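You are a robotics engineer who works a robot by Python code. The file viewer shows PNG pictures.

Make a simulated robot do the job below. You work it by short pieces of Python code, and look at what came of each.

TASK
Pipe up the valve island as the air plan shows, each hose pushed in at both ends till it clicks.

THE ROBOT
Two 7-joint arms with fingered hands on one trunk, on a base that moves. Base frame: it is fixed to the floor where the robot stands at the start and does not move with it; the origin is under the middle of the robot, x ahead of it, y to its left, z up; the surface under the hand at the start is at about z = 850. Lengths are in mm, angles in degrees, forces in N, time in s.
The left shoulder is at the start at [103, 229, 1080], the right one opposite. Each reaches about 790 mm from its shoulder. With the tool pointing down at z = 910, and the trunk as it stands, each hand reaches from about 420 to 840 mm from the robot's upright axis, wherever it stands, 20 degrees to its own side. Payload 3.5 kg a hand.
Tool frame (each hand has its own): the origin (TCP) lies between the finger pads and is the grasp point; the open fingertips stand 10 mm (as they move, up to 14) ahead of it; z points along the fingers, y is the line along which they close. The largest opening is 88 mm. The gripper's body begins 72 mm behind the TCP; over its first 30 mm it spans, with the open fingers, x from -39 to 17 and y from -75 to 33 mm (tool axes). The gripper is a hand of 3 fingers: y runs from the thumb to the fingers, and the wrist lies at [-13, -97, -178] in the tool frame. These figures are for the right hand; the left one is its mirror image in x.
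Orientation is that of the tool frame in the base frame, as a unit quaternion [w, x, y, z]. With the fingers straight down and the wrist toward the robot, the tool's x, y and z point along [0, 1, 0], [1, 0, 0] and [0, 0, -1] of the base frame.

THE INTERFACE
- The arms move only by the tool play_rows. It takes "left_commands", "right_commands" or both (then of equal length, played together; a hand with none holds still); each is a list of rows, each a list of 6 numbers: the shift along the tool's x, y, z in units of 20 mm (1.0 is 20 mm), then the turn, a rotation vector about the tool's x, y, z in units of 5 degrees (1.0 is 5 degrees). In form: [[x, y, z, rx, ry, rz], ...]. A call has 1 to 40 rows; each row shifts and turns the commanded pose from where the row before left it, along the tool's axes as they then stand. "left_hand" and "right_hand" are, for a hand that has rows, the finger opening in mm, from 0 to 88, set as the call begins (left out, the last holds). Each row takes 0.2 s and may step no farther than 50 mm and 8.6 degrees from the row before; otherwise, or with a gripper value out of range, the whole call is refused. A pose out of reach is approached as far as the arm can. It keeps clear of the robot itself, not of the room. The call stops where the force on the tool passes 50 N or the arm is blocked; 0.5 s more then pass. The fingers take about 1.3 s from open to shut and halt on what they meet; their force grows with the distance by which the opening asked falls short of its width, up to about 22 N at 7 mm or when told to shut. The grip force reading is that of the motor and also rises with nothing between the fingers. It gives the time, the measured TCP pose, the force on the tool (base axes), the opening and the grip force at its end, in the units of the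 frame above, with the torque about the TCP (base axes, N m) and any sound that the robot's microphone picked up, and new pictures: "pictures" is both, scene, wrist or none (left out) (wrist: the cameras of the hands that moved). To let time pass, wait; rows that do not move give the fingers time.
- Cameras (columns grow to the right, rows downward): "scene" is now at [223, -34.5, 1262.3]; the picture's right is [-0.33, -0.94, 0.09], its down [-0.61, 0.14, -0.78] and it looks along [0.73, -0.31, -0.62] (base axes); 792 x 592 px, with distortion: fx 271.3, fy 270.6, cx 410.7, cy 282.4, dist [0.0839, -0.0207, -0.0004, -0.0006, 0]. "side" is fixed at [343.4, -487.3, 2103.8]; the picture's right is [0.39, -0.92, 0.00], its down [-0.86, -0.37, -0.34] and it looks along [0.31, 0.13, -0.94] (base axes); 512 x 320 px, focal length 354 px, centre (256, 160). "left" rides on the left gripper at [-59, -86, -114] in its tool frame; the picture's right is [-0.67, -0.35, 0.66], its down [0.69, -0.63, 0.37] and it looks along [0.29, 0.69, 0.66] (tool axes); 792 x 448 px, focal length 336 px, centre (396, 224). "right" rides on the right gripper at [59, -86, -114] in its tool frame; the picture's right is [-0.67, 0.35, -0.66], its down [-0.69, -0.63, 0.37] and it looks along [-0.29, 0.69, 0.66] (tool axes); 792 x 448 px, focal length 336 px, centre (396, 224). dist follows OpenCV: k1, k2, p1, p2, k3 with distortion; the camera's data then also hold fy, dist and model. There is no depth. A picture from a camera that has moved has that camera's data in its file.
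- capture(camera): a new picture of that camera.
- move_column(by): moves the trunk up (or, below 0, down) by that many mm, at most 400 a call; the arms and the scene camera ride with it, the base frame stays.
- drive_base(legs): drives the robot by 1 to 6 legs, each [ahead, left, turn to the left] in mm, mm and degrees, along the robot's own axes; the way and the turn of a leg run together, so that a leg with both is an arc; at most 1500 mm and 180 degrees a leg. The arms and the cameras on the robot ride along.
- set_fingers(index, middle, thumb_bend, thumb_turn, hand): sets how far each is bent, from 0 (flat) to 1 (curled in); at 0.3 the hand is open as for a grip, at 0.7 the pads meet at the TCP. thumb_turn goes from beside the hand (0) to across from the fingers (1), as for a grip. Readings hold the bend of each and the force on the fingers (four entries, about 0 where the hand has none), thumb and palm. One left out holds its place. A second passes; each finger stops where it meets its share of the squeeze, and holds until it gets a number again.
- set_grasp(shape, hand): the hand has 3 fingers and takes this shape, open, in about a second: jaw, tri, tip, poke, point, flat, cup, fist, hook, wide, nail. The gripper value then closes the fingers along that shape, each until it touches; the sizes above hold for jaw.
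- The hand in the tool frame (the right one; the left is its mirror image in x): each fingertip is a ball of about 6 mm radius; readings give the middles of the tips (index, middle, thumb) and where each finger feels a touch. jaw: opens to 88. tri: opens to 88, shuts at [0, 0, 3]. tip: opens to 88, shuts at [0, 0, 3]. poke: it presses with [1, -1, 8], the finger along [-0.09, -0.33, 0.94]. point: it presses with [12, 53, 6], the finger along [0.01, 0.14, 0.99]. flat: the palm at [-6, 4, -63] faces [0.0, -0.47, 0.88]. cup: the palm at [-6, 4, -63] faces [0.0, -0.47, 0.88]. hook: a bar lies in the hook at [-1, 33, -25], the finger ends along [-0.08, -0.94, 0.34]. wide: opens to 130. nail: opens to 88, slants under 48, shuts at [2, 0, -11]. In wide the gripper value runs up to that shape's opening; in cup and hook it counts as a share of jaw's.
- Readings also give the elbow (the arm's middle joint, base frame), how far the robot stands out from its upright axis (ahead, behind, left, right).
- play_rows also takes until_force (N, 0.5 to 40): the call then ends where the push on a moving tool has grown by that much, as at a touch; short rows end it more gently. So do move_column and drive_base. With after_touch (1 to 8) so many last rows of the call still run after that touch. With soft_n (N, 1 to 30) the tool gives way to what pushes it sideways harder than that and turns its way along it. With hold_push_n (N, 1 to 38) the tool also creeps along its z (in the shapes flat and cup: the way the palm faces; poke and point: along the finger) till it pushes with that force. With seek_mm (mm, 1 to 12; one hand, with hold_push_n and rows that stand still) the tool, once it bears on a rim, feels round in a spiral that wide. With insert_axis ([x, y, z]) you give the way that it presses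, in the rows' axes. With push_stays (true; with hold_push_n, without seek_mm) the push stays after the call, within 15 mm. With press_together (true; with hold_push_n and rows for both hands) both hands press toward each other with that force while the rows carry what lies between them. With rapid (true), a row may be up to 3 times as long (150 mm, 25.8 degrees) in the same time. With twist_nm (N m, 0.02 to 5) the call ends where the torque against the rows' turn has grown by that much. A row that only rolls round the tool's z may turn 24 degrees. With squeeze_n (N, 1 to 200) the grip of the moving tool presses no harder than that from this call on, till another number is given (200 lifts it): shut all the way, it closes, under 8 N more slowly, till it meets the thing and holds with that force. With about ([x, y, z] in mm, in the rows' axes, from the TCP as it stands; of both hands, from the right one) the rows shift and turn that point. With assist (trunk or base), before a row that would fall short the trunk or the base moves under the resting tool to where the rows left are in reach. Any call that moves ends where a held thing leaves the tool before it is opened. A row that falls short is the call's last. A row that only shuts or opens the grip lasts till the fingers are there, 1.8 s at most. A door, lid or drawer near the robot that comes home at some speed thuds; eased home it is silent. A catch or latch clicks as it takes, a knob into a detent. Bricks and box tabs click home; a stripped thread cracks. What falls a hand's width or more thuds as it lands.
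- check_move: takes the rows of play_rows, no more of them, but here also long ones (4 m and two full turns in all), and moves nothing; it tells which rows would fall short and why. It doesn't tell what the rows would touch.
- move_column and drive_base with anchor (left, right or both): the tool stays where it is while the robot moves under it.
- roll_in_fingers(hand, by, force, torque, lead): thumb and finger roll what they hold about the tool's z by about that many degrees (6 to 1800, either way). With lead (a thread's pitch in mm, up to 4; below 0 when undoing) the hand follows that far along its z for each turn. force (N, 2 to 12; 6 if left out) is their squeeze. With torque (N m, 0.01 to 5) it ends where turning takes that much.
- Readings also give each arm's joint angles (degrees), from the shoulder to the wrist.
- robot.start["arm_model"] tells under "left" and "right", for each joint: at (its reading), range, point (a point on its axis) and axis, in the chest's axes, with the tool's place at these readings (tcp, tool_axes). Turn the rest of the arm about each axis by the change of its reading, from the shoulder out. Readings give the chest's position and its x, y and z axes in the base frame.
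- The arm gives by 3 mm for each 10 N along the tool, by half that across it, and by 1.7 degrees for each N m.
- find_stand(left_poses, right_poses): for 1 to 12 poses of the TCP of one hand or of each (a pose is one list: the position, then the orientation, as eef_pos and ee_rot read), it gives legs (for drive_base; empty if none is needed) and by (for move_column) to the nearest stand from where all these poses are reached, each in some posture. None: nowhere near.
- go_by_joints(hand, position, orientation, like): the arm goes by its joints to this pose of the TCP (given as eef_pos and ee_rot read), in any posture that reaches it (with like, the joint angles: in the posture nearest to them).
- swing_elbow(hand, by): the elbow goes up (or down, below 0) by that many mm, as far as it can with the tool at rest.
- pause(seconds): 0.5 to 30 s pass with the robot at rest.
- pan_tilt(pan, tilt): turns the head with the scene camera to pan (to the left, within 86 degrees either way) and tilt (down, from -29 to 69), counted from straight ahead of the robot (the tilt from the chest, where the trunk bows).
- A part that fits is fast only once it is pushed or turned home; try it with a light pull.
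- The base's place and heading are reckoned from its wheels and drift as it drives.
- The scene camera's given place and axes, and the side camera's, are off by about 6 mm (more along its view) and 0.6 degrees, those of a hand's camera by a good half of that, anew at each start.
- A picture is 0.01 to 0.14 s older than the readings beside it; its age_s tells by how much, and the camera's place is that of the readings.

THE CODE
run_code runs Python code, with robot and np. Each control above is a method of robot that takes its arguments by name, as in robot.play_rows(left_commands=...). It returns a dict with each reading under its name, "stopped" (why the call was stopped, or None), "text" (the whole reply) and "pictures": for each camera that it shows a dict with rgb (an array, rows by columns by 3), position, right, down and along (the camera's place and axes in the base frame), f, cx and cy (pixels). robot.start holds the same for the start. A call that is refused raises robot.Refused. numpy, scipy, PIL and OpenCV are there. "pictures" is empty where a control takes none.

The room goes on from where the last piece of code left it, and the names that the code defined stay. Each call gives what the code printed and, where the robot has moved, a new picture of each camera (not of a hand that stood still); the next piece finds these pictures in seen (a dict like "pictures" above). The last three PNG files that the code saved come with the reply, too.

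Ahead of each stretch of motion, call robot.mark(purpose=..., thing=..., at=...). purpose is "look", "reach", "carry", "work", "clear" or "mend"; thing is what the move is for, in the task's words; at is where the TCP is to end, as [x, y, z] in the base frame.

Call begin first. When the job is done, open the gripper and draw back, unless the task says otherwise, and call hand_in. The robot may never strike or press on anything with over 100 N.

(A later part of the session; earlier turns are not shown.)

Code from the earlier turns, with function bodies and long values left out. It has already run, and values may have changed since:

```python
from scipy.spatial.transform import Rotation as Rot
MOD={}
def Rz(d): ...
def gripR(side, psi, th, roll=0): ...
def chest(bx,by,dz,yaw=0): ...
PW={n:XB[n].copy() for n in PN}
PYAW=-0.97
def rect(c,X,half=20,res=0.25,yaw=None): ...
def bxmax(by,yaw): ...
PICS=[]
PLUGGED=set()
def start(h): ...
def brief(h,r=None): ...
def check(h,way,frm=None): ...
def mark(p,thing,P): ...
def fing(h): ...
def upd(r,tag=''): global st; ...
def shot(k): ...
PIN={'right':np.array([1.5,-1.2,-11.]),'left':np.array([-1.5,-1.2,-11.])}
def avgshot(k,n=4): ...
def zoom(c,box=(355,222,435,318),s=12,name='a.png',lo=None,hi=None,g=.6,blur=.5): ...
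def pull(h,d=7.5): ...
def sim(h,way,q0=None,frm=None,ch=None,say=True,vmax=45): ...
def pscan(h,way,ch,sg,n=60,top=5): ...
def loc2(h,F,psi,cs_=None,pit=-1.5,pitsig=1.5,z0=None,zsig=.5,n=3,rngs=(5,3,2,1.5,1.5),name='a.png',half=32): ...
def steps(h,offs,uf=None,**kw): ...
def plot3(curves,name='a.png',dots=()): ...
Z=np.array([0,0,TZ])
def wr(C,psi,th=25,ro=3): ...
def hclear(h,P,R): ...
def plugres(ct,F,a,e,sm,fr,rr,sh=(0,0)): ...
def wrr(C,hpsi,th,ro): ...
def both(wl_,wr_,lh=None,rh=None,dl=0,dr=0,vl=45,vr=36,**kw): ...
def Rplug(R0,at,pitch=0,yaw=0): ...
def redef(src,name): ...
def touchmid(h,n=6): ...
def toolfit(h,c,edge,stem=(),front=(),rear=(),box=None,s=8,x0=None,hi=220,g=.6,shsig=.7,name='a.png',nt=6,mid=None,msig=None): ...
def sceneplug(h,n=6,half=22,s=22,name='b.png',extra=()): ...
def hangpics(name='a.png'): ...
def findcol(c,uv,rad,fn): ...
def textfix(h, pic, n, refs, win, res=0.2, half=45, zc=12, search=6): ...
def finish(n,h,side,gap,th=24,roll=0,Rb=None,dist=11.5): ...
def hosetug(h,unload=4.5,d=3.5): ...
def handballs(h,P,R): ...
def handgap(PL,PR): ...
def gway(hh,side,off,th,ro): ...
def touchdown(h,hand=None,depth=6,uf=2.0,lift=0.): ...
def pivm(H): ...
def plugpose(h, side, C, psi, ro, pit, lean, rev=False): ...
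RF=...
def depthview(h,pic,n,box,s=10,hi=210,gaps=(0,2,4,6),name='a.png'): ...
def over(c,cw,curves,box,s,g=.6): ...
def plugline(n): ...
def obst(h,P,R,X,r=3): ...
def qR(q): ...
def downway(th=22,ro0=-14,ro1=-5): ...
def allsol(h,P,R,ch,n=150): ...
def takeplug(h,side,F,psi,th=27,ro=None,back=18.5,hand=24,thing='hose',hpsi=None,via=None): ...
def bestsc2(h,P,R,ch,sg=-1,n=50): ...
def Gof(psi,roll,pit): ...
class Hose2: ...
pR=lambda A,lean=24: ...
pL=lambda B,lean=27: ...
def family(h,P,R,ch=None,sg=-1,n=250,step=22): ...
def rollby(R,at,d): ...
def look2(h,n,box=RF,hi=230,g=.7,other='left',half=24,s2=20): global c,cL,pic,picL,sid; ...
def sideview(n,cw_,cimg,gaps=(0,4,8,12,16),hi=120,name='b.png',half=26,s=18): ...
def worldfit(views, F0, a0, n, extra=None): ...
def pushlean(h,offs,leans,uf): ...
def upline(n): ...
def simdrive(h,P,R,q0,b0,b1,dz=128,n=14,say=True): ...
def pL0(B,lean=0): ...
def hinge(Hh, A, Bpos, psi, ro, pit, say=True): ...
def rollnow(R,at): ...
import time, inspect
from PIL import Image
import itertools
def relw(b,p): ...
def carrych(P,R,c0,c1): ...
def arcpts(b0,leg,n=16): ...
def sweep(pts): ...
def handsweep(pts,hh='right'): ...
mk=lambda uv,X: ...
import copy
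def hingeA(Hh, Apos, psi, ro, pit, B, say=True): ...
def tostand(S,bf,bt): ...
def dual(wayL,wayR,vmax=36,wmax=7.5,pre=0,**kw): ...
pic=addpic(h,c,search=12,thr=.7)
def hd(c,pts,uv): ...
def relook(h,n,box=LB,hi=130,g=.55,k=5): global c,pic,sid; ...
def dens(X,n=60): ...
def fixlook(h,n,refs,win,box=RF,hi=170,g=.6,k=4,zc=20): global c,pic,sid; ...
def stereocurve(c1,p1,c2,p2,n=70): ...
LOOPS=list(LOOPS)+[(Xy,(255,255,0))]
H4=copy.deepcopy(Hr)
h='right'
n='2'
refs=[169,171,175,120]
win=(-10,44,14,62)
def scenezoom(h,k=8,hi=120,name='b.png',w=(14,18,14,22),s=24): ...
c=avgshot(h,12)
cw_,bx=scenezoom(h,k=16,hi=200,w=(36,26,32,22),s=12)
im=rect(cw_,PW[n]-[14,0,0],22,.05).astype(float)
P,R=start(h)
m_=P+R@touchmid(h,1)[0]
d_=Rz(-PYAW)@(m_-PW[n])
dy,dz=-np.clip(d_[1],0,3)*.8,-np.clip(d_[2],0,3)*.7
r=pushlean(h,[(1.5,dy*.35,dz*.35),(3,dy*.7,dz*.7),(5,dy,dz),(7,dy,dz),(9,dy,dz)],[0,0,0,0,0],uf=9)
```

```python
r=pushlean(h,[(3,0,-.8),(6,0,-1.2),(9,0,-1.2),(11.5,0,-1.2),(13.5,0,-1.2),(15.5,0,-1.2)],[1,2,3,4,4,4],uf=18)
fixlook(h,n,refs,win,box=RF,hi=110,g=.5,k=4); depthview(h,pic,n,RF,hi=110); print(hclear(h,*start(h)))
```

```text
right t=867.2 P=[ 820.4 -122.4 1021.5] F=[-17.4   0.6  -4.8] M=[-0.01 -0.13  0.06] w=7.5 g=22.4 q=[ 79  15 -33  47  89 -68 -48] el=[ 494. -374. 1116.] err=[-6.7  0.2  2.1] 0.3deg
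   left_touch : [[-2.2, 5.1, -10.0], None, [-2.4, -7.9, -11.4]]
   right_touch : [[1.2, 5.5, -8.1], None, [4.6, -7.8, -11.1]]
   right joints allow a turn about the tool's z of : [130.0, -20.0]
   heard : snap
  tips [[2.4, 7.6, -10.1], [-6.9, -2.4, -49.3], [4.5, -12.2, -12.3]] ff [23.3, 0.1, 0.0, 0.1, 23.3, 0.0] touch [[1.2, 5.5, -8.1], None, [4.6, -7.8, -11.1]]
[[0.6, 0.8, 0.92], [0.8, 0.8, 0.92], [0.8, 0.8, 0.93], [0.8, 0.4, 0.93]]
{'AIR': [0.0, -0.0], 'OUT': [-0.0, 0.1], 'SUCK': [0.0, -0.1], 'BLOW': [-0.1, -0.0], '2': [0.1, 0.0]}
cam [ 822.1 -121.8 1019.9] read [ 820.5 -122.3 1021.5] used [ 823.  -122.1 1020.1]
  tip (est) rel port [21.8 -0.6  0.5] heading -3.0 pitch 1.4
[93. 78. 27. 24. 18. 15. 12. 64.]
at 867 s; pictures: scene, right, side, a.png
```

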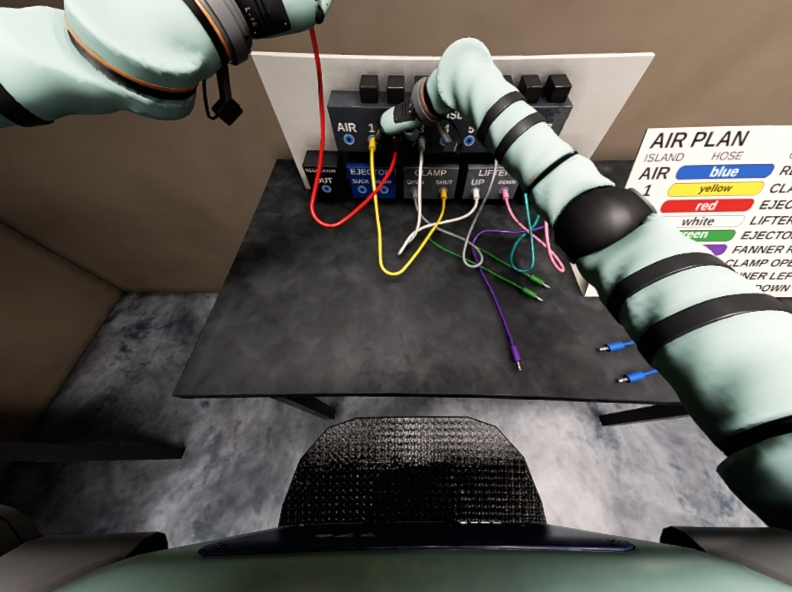

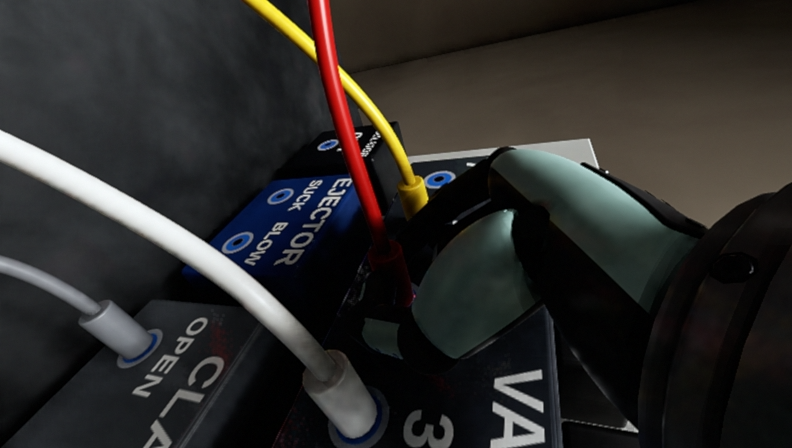

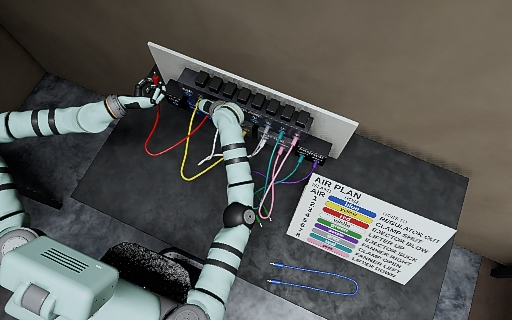

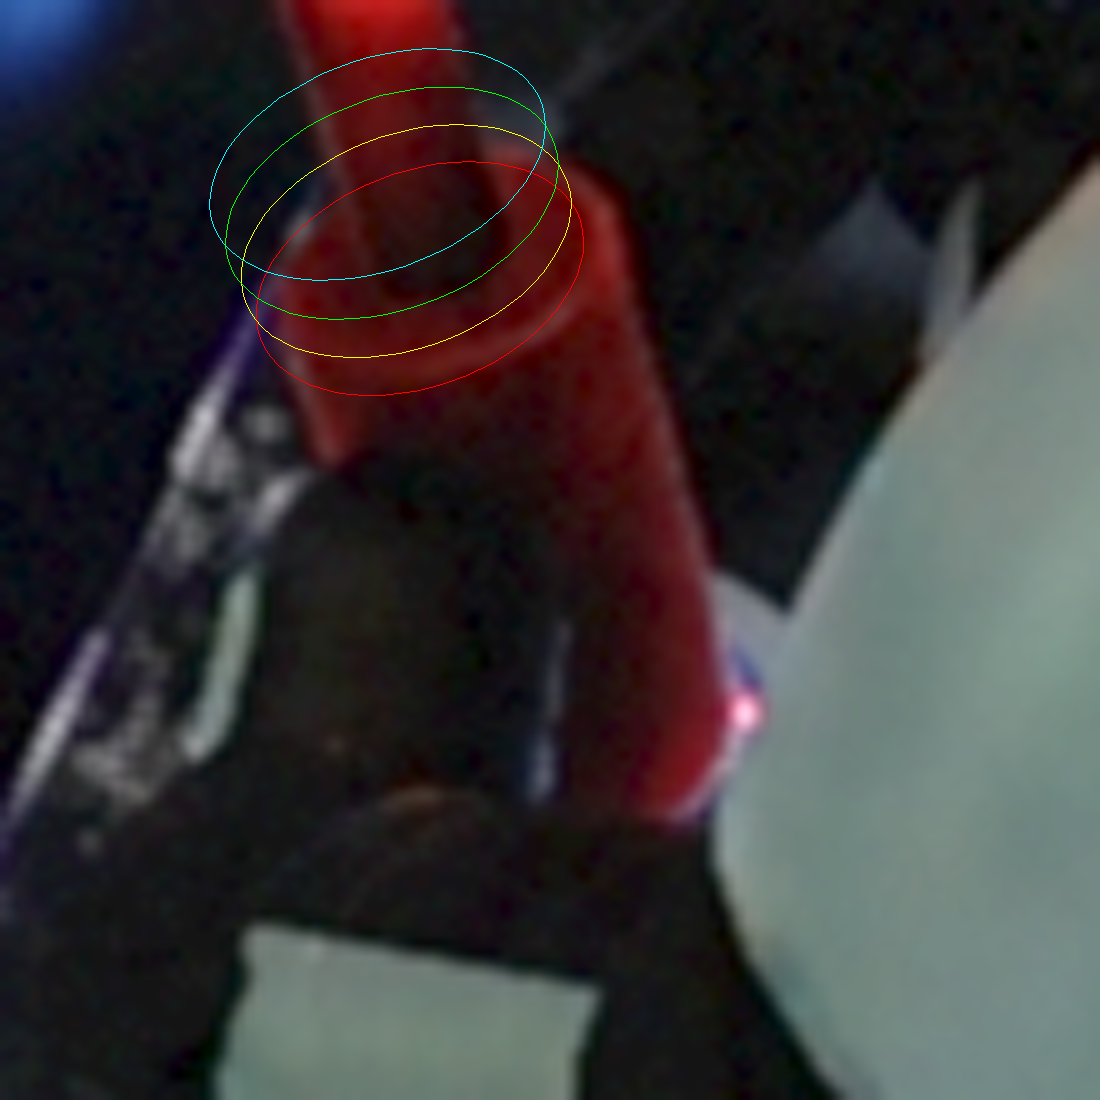

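```python
r=pull(h,12)
fixlook(h,n,refs,win,box=RF,hi=110,g=.5,k=3); depthview(h,pic,n,RF,hi=110)
Ap=(810,-125,177,-1,5,0); H4.go(Ap,(725,-28,413,10,-16,67)); cur=list(LOOPS)
for Bp_,ro,pit in [((725,-15,300),-10,65),((740,-12,195),-10,50),((755,-22,110),-12,28),((765,-55,62),-12,10),((778,-88,54),-10,5)]:
    X=hinge(H4,Ap,Bp_,6,ro,pit); print('  mB',H4.mB.round(), obst('left',*pL(np.r_[Bp_,4,ro,pit],27),LOOPS[-1][0]))
plot3(cur+[(X,(255,0,0))],'b.png')
```

```text
right t=868.5 P=[ 816.3 -123.2 1019.9] F=[ 7.3  0.5 -0.6] M=[0.02 0.04 0.04] w=5.9 g=22.2 q=[ 78  17 -34  53  88 -69 -44] el=[ 492. -382. 1113.] err=[ 5.3 -1.3 -0.2] 0.4deg
   left_touch : [[-1.9, 5.4, -10.7], None, [-0.5, -9.4, -11.4]]
   right_touch : [[1.0, 5.2, -7.3], None, [2.1, -7.9, -11.8]]
   right joints allow a turn about the tool's z of : [120.0, -20.0]
  tips [[0.8, 8.5, -8.8], [-6.9, -2.4, -49.3], [1.9, -11.8, -12.4]] ff [20.5, 0.0, 0.1, 0.0, 19.2, 0.1] touch [[1.0, 5.2, -7.3], None, [2.1, -7.9, -11.8]]
[[0.4, 1.6, 0.93], [0.6, 1.6, 0.93], [0.6, 1.4, 0.94], [0.6, 1.0, 0.94]]
{'SUCK': [-0.1, 0.0], 'BLOW': [-0.0, -0.0], '2': [0.2, 0.0]}
cam [ 818.2 -123.4 1018.6] read [ 816.2 -123.2 1019.9] used [ 816.  -123.  1019.2]
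  tip (est) rel port [14.8 -1.7 -0.4] heading -3.2 pitch 1.4
(725, -15, 300) ro -10 psi 6 pit 65 -> heading 10 pitch 72 apex [619. -22.  56.]
  mB [-1. -5.  0.] 135.0
(740, -12, 195) ro -10 psi 6 pit 50 -> heading 16 pitch 66 apex [ 622. -135.    5.]
  mB [  0. -10.  10.] 51.0
(755, -22, 110) ro -12 psi 6 pit 28 -> heading 16 pitch 49 apex [ 627. -202.   14.]
  mB [ -0. -10.  13.] 21.0
(765, -55, 62) ro -12 psi 6 pit 10 -> heading 11 pitch 24 apex [ 607. -228.   52.]
  mB [-2. -4.  9.] 13.0
(778, -88, 54) ro -10 psi 6 pit 5 -> heading 6 pitch 6 apex [ 576. -213.   94.]
  mB [-3. -0.  1.] 17.0
at 869 s; pictures: scene, right, left, side, a.png, b.png
```

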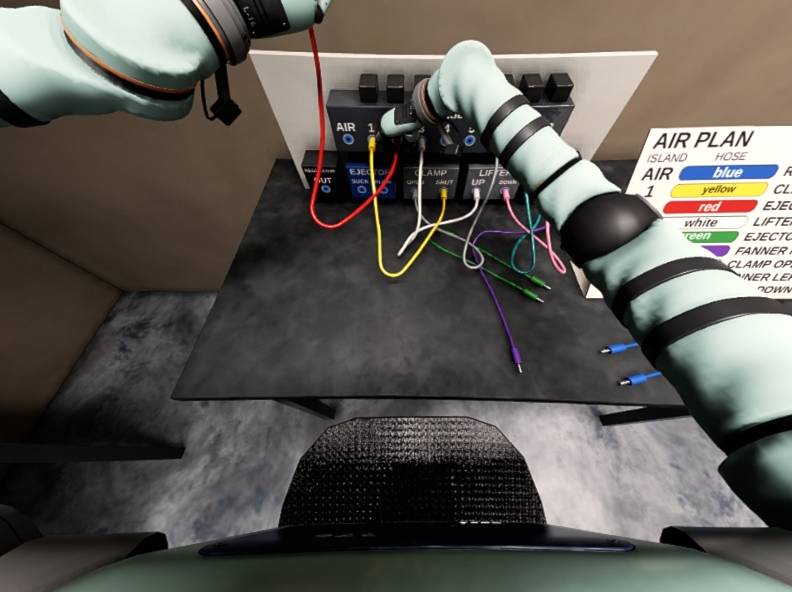

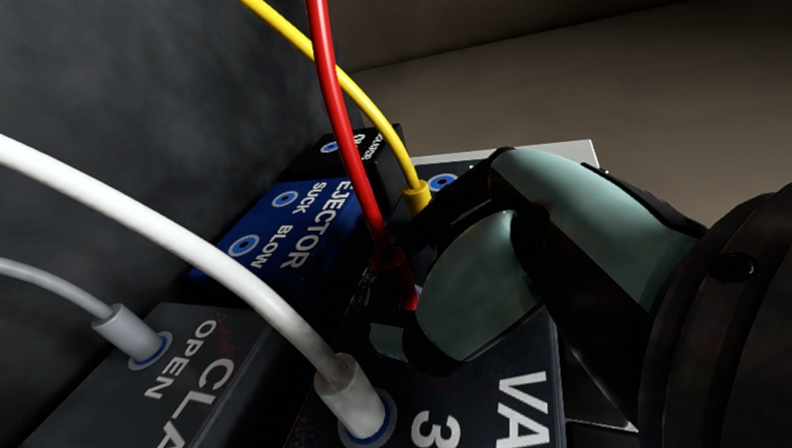

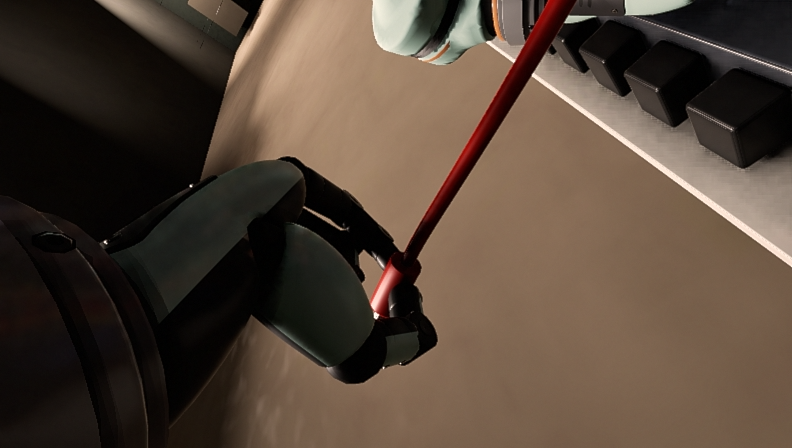

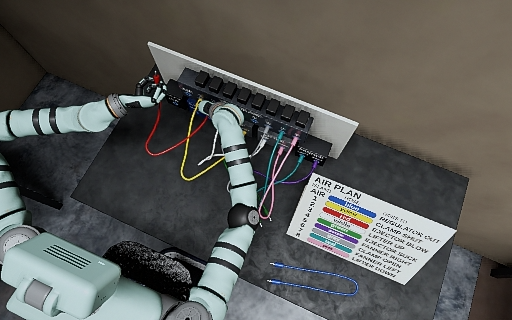

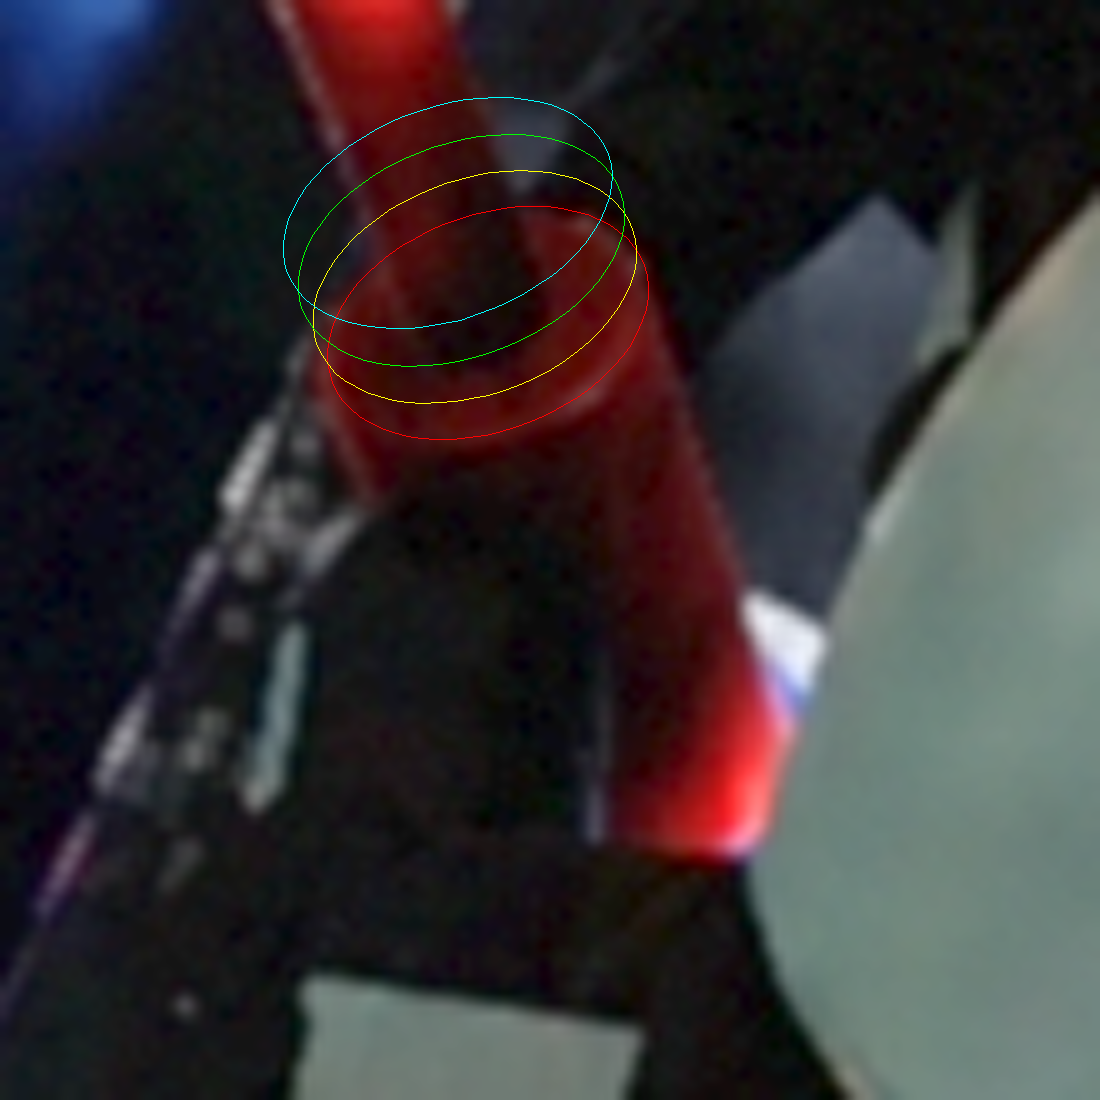

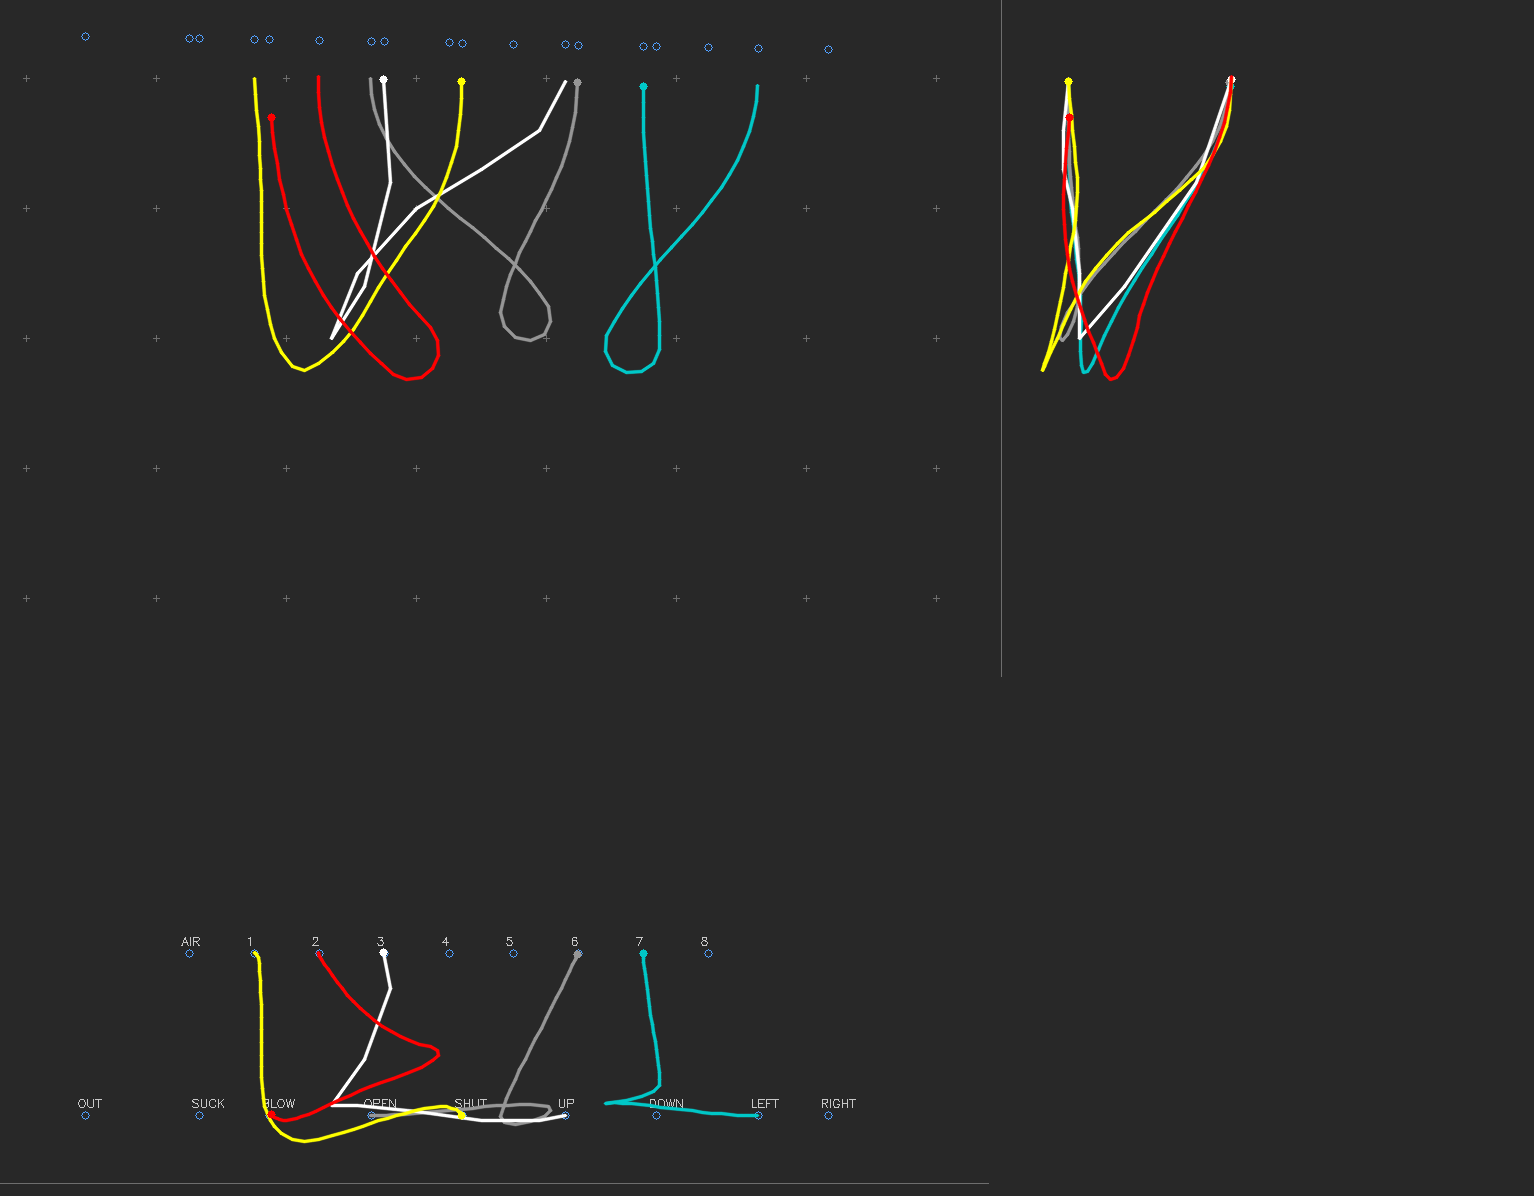

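```python
PLUGGED.add('2')
t0=time.time(); rs_=[]
Rp0=wr((435,-344,7),183,27,3)[1]; Rf=pR((790,-275,177,-1,-85,0),27)[1]
rv=Rot.from_matrix(Rf@Rp0.T).as_rotvec(); 
if rv[2]<0: rv=rv/np.linalg.norm(rv)*(np.linalg.norm(rv)-2*np.pi)
print(np.degrees(rv).round(),np.degrees(np.linalg.norm(rv)).round())
def swp(C,t): R=Rot.from_rotvec(rv*t).as_matrix()@Rp0; return np.array(C,float)+Z-R@PIN['right'],R
for bx_,by_,yaw in itertools.product((-60,0,60),(-60,-150,-240),(-30,-42,-55)):
    ch=chest(bx_,by_,110,yaw)
    v,q,seg=pscan('right',[wr((450,-344,85),183,27,3),wr((435,-344,7),183,27,3),swp((450,-370,90),.2),swp((500,-385,200),.45)],ch,-1,n=20,top=3)
    rs_.append((round(v),bx_,by_,yaw,seg,None if q is None else q.round().astype(int).tolist()))
rs_.sort(key=lambda r:-r[0])
for r_ in rs_[:10]: print(r_)
for b_ in ((140,-149,0),(150,-100,0),(140,-120,10),(125,-150,20),(150,-50,0)):
    ch=chest(*b_[:2],110,b_[2]); print(b_,[bestsc2('right',*pR((815,-275,177,-1,ro,0),30),ch,-1,24) for ro in (-70,-80,-90)])
for ro in (-70,-80,-90):
    w=pR((817,-275,177,-1,ro,0),30); print(ro,obst('right',*w,upline('3'),7),obst('right',*w,upline('6'),7),obst('right',*w,dens(LOOPS[2][0])),hclear('right',*w).min())
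print(time.time()-t0)
```

```text
[ -2. 123. 127.] 177.0
(8, 60, -60, -30, [13, 22, 26], [110, 11, -113, 68, 145, -126, 164])
(5, 60, -60, -42, [13, 12, 5], [110, -8, -112, 45, 143, -128, 151])
(5, 60, -150, -30, [7, 13, 13], [115, -3, -115, 60, 156, -127, 167])
(-110, 0, -60, -30, [10, 2, -109], [93, -2, -79, 35, 126, -158, 167])
(-141, 60, -150, -42, [-106, -112, -140], [105, -20, -95, 35, 144, -150, 169])
(-999, -60, -60, -30, None, None)
(-999, -60, -60, -42, None, None)
(-999, -60, -60, -55, None, None)
(-999, -60, -150, -30, None, None)
(-999, -60, -150, -42, None, None)
(140, -149, 0) [12, -8, -99]
(150, -100, 0) [31, 26, 19]
(140, -120, 10) [44, 39, 25]
(125, -150, 20) [51, 28, 24]
(150, -50, 0) [38, 34, 16]
-70 17.0 53.0 19.0 8.0
-80 17.0 57.0 19.0 8.0
-90 8.0 61.0 10.0 8.0
2.0296237468719482
at 869 s; pictures: none, as the robot has not moved
```

```python
t0=time.time(); rs_=[]
print(MOD['right']['lim'].tolist())
for bx_,by_,yaw in itertools.product((20,70,115),(40,-60,-160),(-20,-35,-50)):
    if bx_>bxmax(by_,yaw): continue
    ch=chest(bx_,by_,110,yaw); o=[]
    for hp,th in ((183,24),(200,24)):
        for sg in (-1,1): o.append(bestsc2('right',*wr((435,-344,7),hp,th,3),ch,sg,24))
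    rs_.append((bx_,by_,yaw,o))
for r_ in sorted(rs_,key=lambda r:-max(r[3][0],r[3][2]-8))[:14]: print(r_)
print('+ branch'); 
for r_ in sorted(rs_,key=lambda r:-r[3][1])[:5]: print(r_)
print(time.time()-t0)
```

```text
[[-66.0, 170.0], [-23.0, 147.0], [-147.0, 147.0], [2.0, 144.0], [-164.0, 164.0], [-164.0, 164.0], [-172.0, 172.0]]
(20, 40, -20, [20, 16, 22, 25])
(70, 40, -35, [9, 31, 27, 3])
(115, 40, -50, [19, 22, 16, 20])
(20, -60, -35, [16, 13, 20, 19])
(20, 40, -35, [15, 4, 23, 12])
(115, -160, -20, [13, 17, 6, 23])
(70, 40, -50, [9, 7, 20, 20])
(115, -60, -50, [12, 12, 6, 18])
(20, -60, -20, [10, 18, 3, 25])
(70, -60, -20, [10, 31, 4, 26])
(115, 40, -20, [9, 17, 17, 17])
(115, 40, -35, [7, 3, 17, 15])
(115, -60, -35, [9, 32, 5, 17])
(115, -160, -35, [9, 20, 8, 18])
+ branch
(70, -160, -20, [4, 33, 7, -99])
(115, -60, -35, [9, 32, 5, 17])
(70, 40, -35, [9, 31, 27, 3])
(70, -60, -20, [10, 31, 4, 26])
(20, -160, -20, [5, 27, 3, 3])
4.44200587272644
at 869 s; pictures: none, as the robot has not moved
```

```python
t0=time.time()
Ap=(803,-517,52,-1,0,0); Bp0=(435,-344,7,184,0,0)
Hp=Hose2(Ap,Bp0,[(765,-510,48),(742,-470,30),(733,-410,8),(735,-345,4),(715,-305,4),(670,-300,4),(600,-310,4),(500,-335,4)],chir=0); print(Hp.go(Ap,Bp0))
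def stateof(R,C,lean=27,side=1):
    G=R@gripR(side,0,lean,0).T; e=Rot.from_matrix(G).as_euler('ZYX',degrees=True); return np.r_[C,e[0],e[2],-e[1]]
path=[((445,-368,25),.04),((465,-372,110),.2),((530,-365,210),.42),((630,-335,250),.66),((710,-300,215),.87),((780,-276,178),1.)]
H5=copy.deepcopy(Hp); prev=np.array(Bp0,float); cur=list(LOOPS)
for C_,t_ in path:
    S=stateof(swp(C_,t_)[1],C_); S[4]-=3; S[3]+=360*round((prev[3]-S[3])/360); S[4]+=360*round((prev[4]-S[4])/360); prev=S; print(S.round(),H5.go(Ap,S)); cur.append((H5.X.copy(),(160,60,255)))
plot3(cur)
X=hinge(H5,Ap,S[:3],S[3],S[4],S[5]); print(time.time()-t0)
```

```text
len 534
mA [ -4. -17. -32.] mB [ 3. -5. -6.] apex [ 702. -315.    3.] zmin 2
[ 445. -368.   25.  188.   -0.    5.] mA [ -3. -17. -32.] mB [ 4. -7. -4.] apex [ 706. -314.    3.] zmin 2
[ 465. -372.  110.  210.   -7.   24.] mA [ -4. -13. -34.] mB [  4.  -9. -16.] apex [ 702. -313.    2.] zmin 1
[ 530. -365.  210.  252.  -31.   41.] mA [ -5.  -7. -34.] mB [  4. -14. -31.] apex [ 676. -319.    2.] zmin 1
[ 630. -335.  250.  307.  -68.   36.] mA [ -7.  -2. -33.] mB [  2. -25. -37.] apex [ 630. -340.    2.] zmin 0
[ 710. -300.  215.  342.  -85.   16.] mA [ -9.  -2. -32.] mB [  0. -32. -35.] apex [ 598. -366.    6.] zmin 1
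[ 780. -276.  178.  359.  -88.   -0.] mA [ -9.  -3. -36.] mB [ -1. -26. -33.] apex [ 615. -350.    9.] zmin 2
[ 780. -276.  178.] ro -88.0 psi 359.0 pit -0.0 -> heading 37 pitch 5 apex [ 613. -353.   13.]
3.629323720932007
at 869 s; pictures: a.png
```

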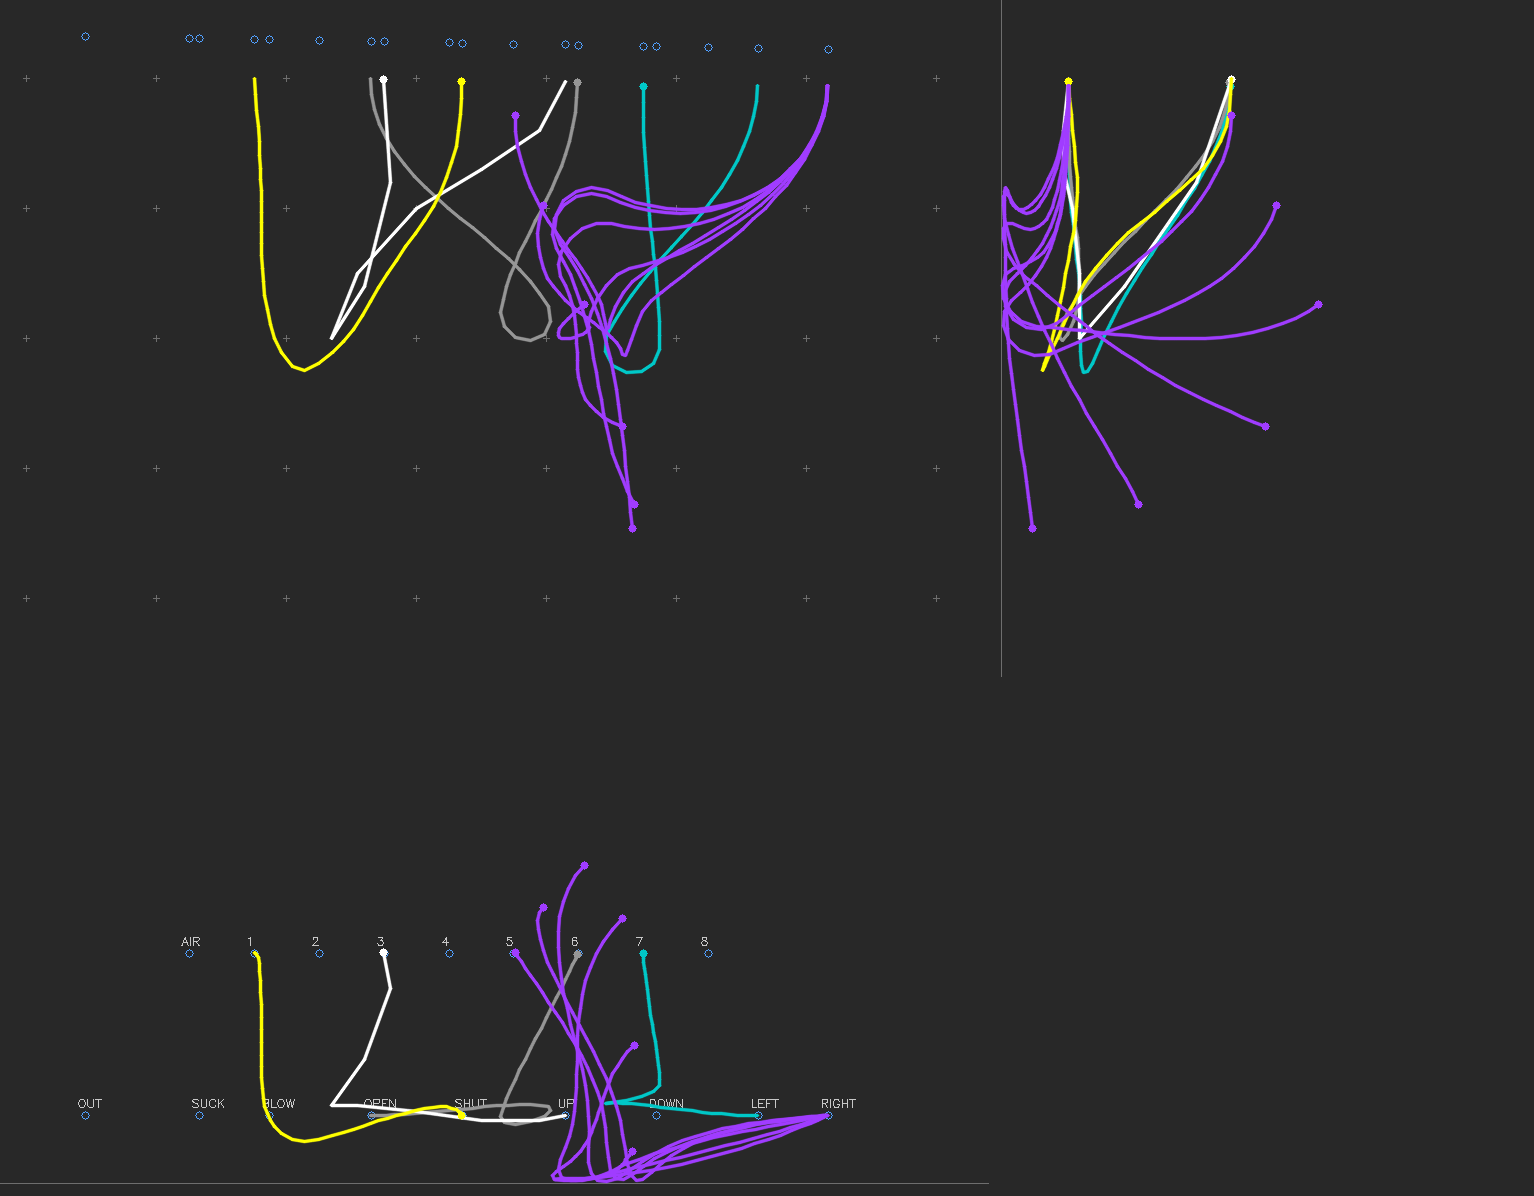

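```python
import time, inspect
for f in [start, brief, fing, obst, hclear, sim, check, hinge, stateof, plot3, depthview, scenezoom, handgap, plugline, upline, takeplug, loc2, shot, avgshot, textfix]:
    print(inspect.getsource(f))
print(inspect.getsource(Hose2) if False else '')
for h in ('left','right'):
    P,R=start(h); print(h,P.round(1),R.round(3)); brief(h); fing(h)
c=shot('scene'); Image.fromarray(c['rgb']).resize((1584,1184),Image.LANCZOS).save('a.png')
```

```text
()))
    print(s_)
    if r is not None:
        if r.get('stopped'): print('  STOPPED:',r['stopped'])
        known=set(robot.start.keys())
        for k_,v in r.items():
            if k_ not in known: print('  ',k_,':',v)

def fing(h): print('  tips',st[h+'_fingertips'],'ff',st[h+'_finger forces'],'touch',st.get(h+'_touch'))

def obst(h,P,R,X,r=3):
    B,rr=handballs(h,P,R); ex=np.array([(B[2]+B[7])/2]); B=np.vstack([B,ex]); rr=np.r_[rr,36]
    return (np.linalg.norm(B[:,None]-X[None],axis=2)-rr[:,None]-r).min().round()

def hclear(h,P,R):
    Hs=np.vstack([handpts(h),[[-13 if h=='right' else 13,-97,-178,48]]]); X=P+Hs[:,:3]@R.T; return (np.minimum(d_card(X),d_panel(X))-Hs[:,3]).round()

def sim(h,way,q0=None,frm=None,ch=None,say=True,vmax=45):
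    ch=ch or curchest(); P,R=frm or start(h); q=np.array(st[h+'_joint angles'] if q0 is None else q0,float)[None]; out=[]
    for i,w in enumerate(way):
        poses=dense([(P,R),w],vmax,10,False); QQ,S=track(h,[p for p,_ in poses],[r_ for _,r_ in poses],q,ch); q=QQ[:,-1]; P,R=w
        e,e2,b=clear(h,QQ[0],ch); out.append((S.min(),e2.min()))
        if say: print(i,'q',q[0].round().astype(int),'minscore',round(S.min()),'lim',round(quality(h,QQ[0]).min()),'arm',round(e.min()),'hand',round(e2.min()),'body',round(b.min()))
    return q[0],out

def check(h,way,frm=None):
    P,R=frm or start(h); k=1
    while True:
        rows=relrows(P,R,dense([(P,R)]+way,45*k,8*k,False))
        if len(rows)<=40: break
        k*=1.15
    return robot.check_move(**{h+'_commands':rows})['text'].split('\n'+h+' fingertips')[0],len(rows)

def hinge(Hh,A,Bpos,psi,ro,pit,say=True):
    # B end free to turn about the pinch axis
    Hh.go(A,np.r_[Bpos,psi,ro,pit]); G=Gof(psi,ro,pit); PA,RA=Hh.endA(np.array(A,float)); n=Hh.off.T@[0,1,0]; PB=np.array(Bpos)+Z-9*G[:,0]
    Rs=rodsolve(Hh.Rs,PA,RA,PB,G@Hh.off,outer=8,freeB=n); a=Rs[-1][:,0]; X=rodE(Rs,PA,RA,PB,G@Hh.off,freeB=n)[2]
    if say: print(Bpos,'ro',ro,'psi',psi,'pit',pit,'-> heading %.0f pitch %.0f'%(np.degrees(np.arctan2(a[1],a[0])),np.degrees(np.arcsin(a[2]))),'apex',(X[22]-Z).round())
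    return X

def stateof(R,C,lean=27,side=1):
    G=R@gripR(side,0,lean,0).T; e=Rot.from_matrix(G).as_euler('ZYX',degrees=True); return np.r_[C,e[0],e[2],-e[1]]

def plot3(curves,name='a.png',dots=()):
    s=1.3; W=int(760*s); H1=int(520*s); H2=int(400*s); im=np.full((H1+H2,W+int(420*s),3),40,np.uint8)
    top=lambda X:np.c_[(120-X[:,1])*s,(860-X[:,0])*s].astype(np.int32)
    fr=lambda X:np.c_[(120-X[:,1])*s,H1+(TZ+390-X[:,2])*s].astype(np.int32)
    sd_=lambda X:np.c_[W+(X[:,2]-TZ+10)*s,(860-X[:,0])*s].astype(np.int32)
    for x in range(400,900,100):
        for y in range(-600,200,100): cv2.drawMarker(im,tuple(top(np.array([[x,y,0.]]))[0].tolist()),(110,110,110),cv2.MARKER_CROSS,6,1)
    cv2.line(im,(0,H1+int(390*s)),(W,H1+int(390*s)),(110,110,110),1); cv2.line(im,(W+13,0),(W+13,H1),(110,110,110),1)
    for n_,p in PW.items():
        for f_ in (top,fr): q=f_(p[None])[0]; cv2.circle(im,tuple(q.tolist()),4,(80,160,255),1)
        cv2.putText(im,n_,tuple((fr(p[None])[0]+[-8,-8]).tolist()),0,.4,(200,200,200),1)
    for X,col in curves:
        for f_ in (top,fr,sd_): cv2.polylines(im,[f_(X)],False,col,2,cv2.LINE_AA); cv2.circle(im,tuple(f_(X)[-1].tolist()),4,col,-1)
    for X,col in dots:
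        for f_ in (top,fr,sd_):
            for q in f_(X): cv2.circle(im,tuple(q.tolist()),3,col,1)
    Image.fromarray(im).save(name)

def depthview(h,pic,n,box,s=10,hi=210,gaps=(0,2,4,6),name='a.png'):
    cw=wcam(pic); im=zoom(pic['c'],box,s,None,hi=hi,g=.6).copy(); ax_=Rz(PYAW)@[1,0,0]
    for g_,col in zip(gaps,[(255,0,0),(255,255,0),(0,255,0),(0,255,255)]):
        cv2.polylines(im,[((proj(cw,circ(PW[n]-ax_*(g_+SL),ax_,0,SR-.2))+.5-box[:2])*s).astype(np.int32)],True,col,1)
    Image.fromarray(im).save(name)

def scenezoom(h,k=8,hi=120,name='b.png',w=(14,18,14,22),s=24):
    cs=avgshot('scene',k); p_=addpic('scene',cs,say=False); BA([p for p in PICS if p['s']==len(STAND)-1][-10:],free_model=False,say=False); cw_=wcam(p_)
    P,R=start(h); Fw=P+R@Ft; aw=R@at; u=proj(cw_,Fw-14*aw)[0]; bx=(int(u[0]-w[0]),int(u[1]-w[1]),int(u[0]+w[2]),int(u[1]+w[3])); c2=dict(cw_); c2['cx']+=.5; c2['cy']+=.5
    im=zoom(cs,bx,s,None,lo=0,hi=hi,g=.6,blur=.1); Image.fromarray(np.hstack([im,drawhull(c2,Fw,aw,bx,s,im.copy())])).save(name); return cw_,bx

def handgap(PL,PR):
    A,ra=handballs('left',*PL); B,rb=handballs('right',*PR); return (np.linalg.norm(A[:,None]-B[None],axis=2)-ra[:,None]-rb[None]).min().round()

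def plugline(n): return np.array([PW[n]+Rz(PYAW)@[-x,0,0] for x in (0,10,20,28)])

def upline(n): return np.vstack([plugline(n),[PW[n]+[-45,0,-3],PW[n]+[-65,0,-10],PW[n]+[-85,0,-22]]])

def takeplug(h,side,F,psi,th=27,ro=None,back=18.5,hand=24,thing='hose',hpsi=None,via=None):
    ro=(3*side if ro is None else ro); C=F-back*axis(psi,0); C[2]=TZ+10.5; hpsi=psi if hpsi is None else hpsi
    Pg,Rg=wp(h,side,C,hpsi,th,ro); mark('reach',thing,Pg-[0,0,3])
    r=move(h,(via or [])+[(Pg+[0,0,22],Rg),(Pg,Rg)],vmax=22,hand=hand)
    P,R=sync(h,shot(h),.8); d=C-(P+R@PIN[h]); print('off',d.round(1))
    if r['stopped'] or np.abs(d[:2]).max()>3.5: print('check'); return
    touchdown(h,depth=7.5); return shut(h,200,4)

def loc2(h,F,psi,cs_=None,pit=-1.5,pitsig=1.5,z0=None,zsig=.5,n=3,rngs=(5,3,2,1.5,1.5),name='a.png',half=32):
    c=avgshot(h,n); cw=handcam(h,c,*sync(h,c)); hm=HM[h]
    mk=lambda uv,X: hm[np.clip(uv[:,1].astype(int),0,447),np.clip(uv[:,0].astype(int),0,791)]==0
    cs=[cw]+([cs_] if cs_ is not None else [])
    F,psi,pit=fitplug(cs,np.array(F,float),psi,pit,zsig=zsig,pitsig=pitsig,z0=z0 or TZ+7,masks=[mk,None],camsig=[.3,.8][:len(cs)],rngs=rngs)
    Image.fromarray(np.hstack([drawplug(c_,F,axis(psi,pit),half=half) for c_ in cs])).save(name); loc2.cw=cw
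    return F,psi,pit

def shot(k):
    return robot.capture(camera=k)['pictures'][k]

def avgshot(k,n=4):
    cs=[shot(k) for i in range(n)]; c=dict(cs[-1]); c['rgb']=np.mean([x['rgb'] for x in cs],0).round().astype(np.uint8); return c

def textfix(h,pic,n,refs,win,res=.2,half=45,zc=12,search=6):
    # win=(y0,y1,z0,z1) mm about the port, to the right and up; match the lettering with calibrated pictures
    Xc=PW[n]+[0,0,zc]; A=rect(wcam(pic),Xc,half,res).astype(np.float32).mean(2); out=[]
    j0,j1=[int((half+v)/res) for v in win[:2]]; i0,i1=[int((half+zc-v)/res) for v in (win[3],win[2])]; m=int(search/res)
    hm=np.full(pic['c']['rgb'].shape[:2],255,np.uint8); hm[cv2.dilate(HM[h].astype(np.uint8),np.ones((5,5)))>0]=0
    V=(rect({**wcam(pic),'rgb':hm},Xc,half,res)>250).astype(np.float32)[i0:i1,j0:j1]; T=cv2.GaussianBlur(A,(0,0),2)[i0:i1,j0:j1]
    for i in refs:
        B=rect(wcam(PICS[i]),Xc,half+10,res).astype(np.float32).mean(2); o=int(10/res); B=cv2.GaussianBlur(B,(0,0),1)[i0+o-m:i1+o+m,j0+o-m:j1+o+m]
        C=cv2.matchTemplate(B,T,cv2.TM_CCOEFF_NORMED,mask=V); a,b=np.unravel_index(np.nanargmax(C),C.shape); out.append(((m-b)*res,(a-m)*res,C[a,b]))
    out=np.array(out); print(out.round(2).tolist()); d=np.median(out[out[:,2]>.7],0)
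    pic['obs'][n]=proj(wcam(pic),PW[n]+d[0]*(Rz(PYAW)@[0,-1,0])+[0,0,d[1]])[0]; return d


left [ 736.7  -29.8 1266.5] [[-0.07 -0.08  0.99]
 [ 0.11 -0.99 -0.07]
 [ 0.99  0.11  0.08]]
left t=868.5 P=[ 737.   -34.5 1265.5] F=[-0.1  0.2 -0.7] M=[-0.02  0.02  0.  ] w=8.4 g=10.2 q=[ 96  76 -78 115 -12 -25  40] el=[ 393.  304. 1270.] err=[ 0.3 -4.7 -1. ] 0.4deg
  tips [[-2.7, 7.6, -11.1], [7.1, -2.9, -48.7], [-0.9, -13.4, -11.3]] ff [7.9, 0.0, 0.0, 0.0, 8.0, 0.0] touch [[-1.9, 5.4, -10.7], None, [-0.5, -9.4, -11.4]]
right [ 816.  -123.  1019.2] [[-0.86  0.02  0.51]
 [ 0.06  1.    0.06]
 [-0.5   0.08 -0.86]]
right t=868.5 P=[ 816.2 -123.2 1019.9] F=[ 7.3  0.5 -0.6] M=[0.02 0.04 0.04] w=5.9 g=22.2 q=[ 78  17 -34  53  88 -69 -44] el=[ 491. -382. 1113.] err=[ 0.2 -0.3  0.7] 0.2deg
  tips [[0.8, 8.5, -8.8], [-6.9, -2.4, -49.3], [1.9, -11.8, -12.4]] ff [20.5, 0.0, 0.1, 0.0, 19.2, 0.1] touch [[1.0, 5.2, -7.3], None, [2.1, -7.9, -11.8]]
at 869 s; pictures: a.png
```

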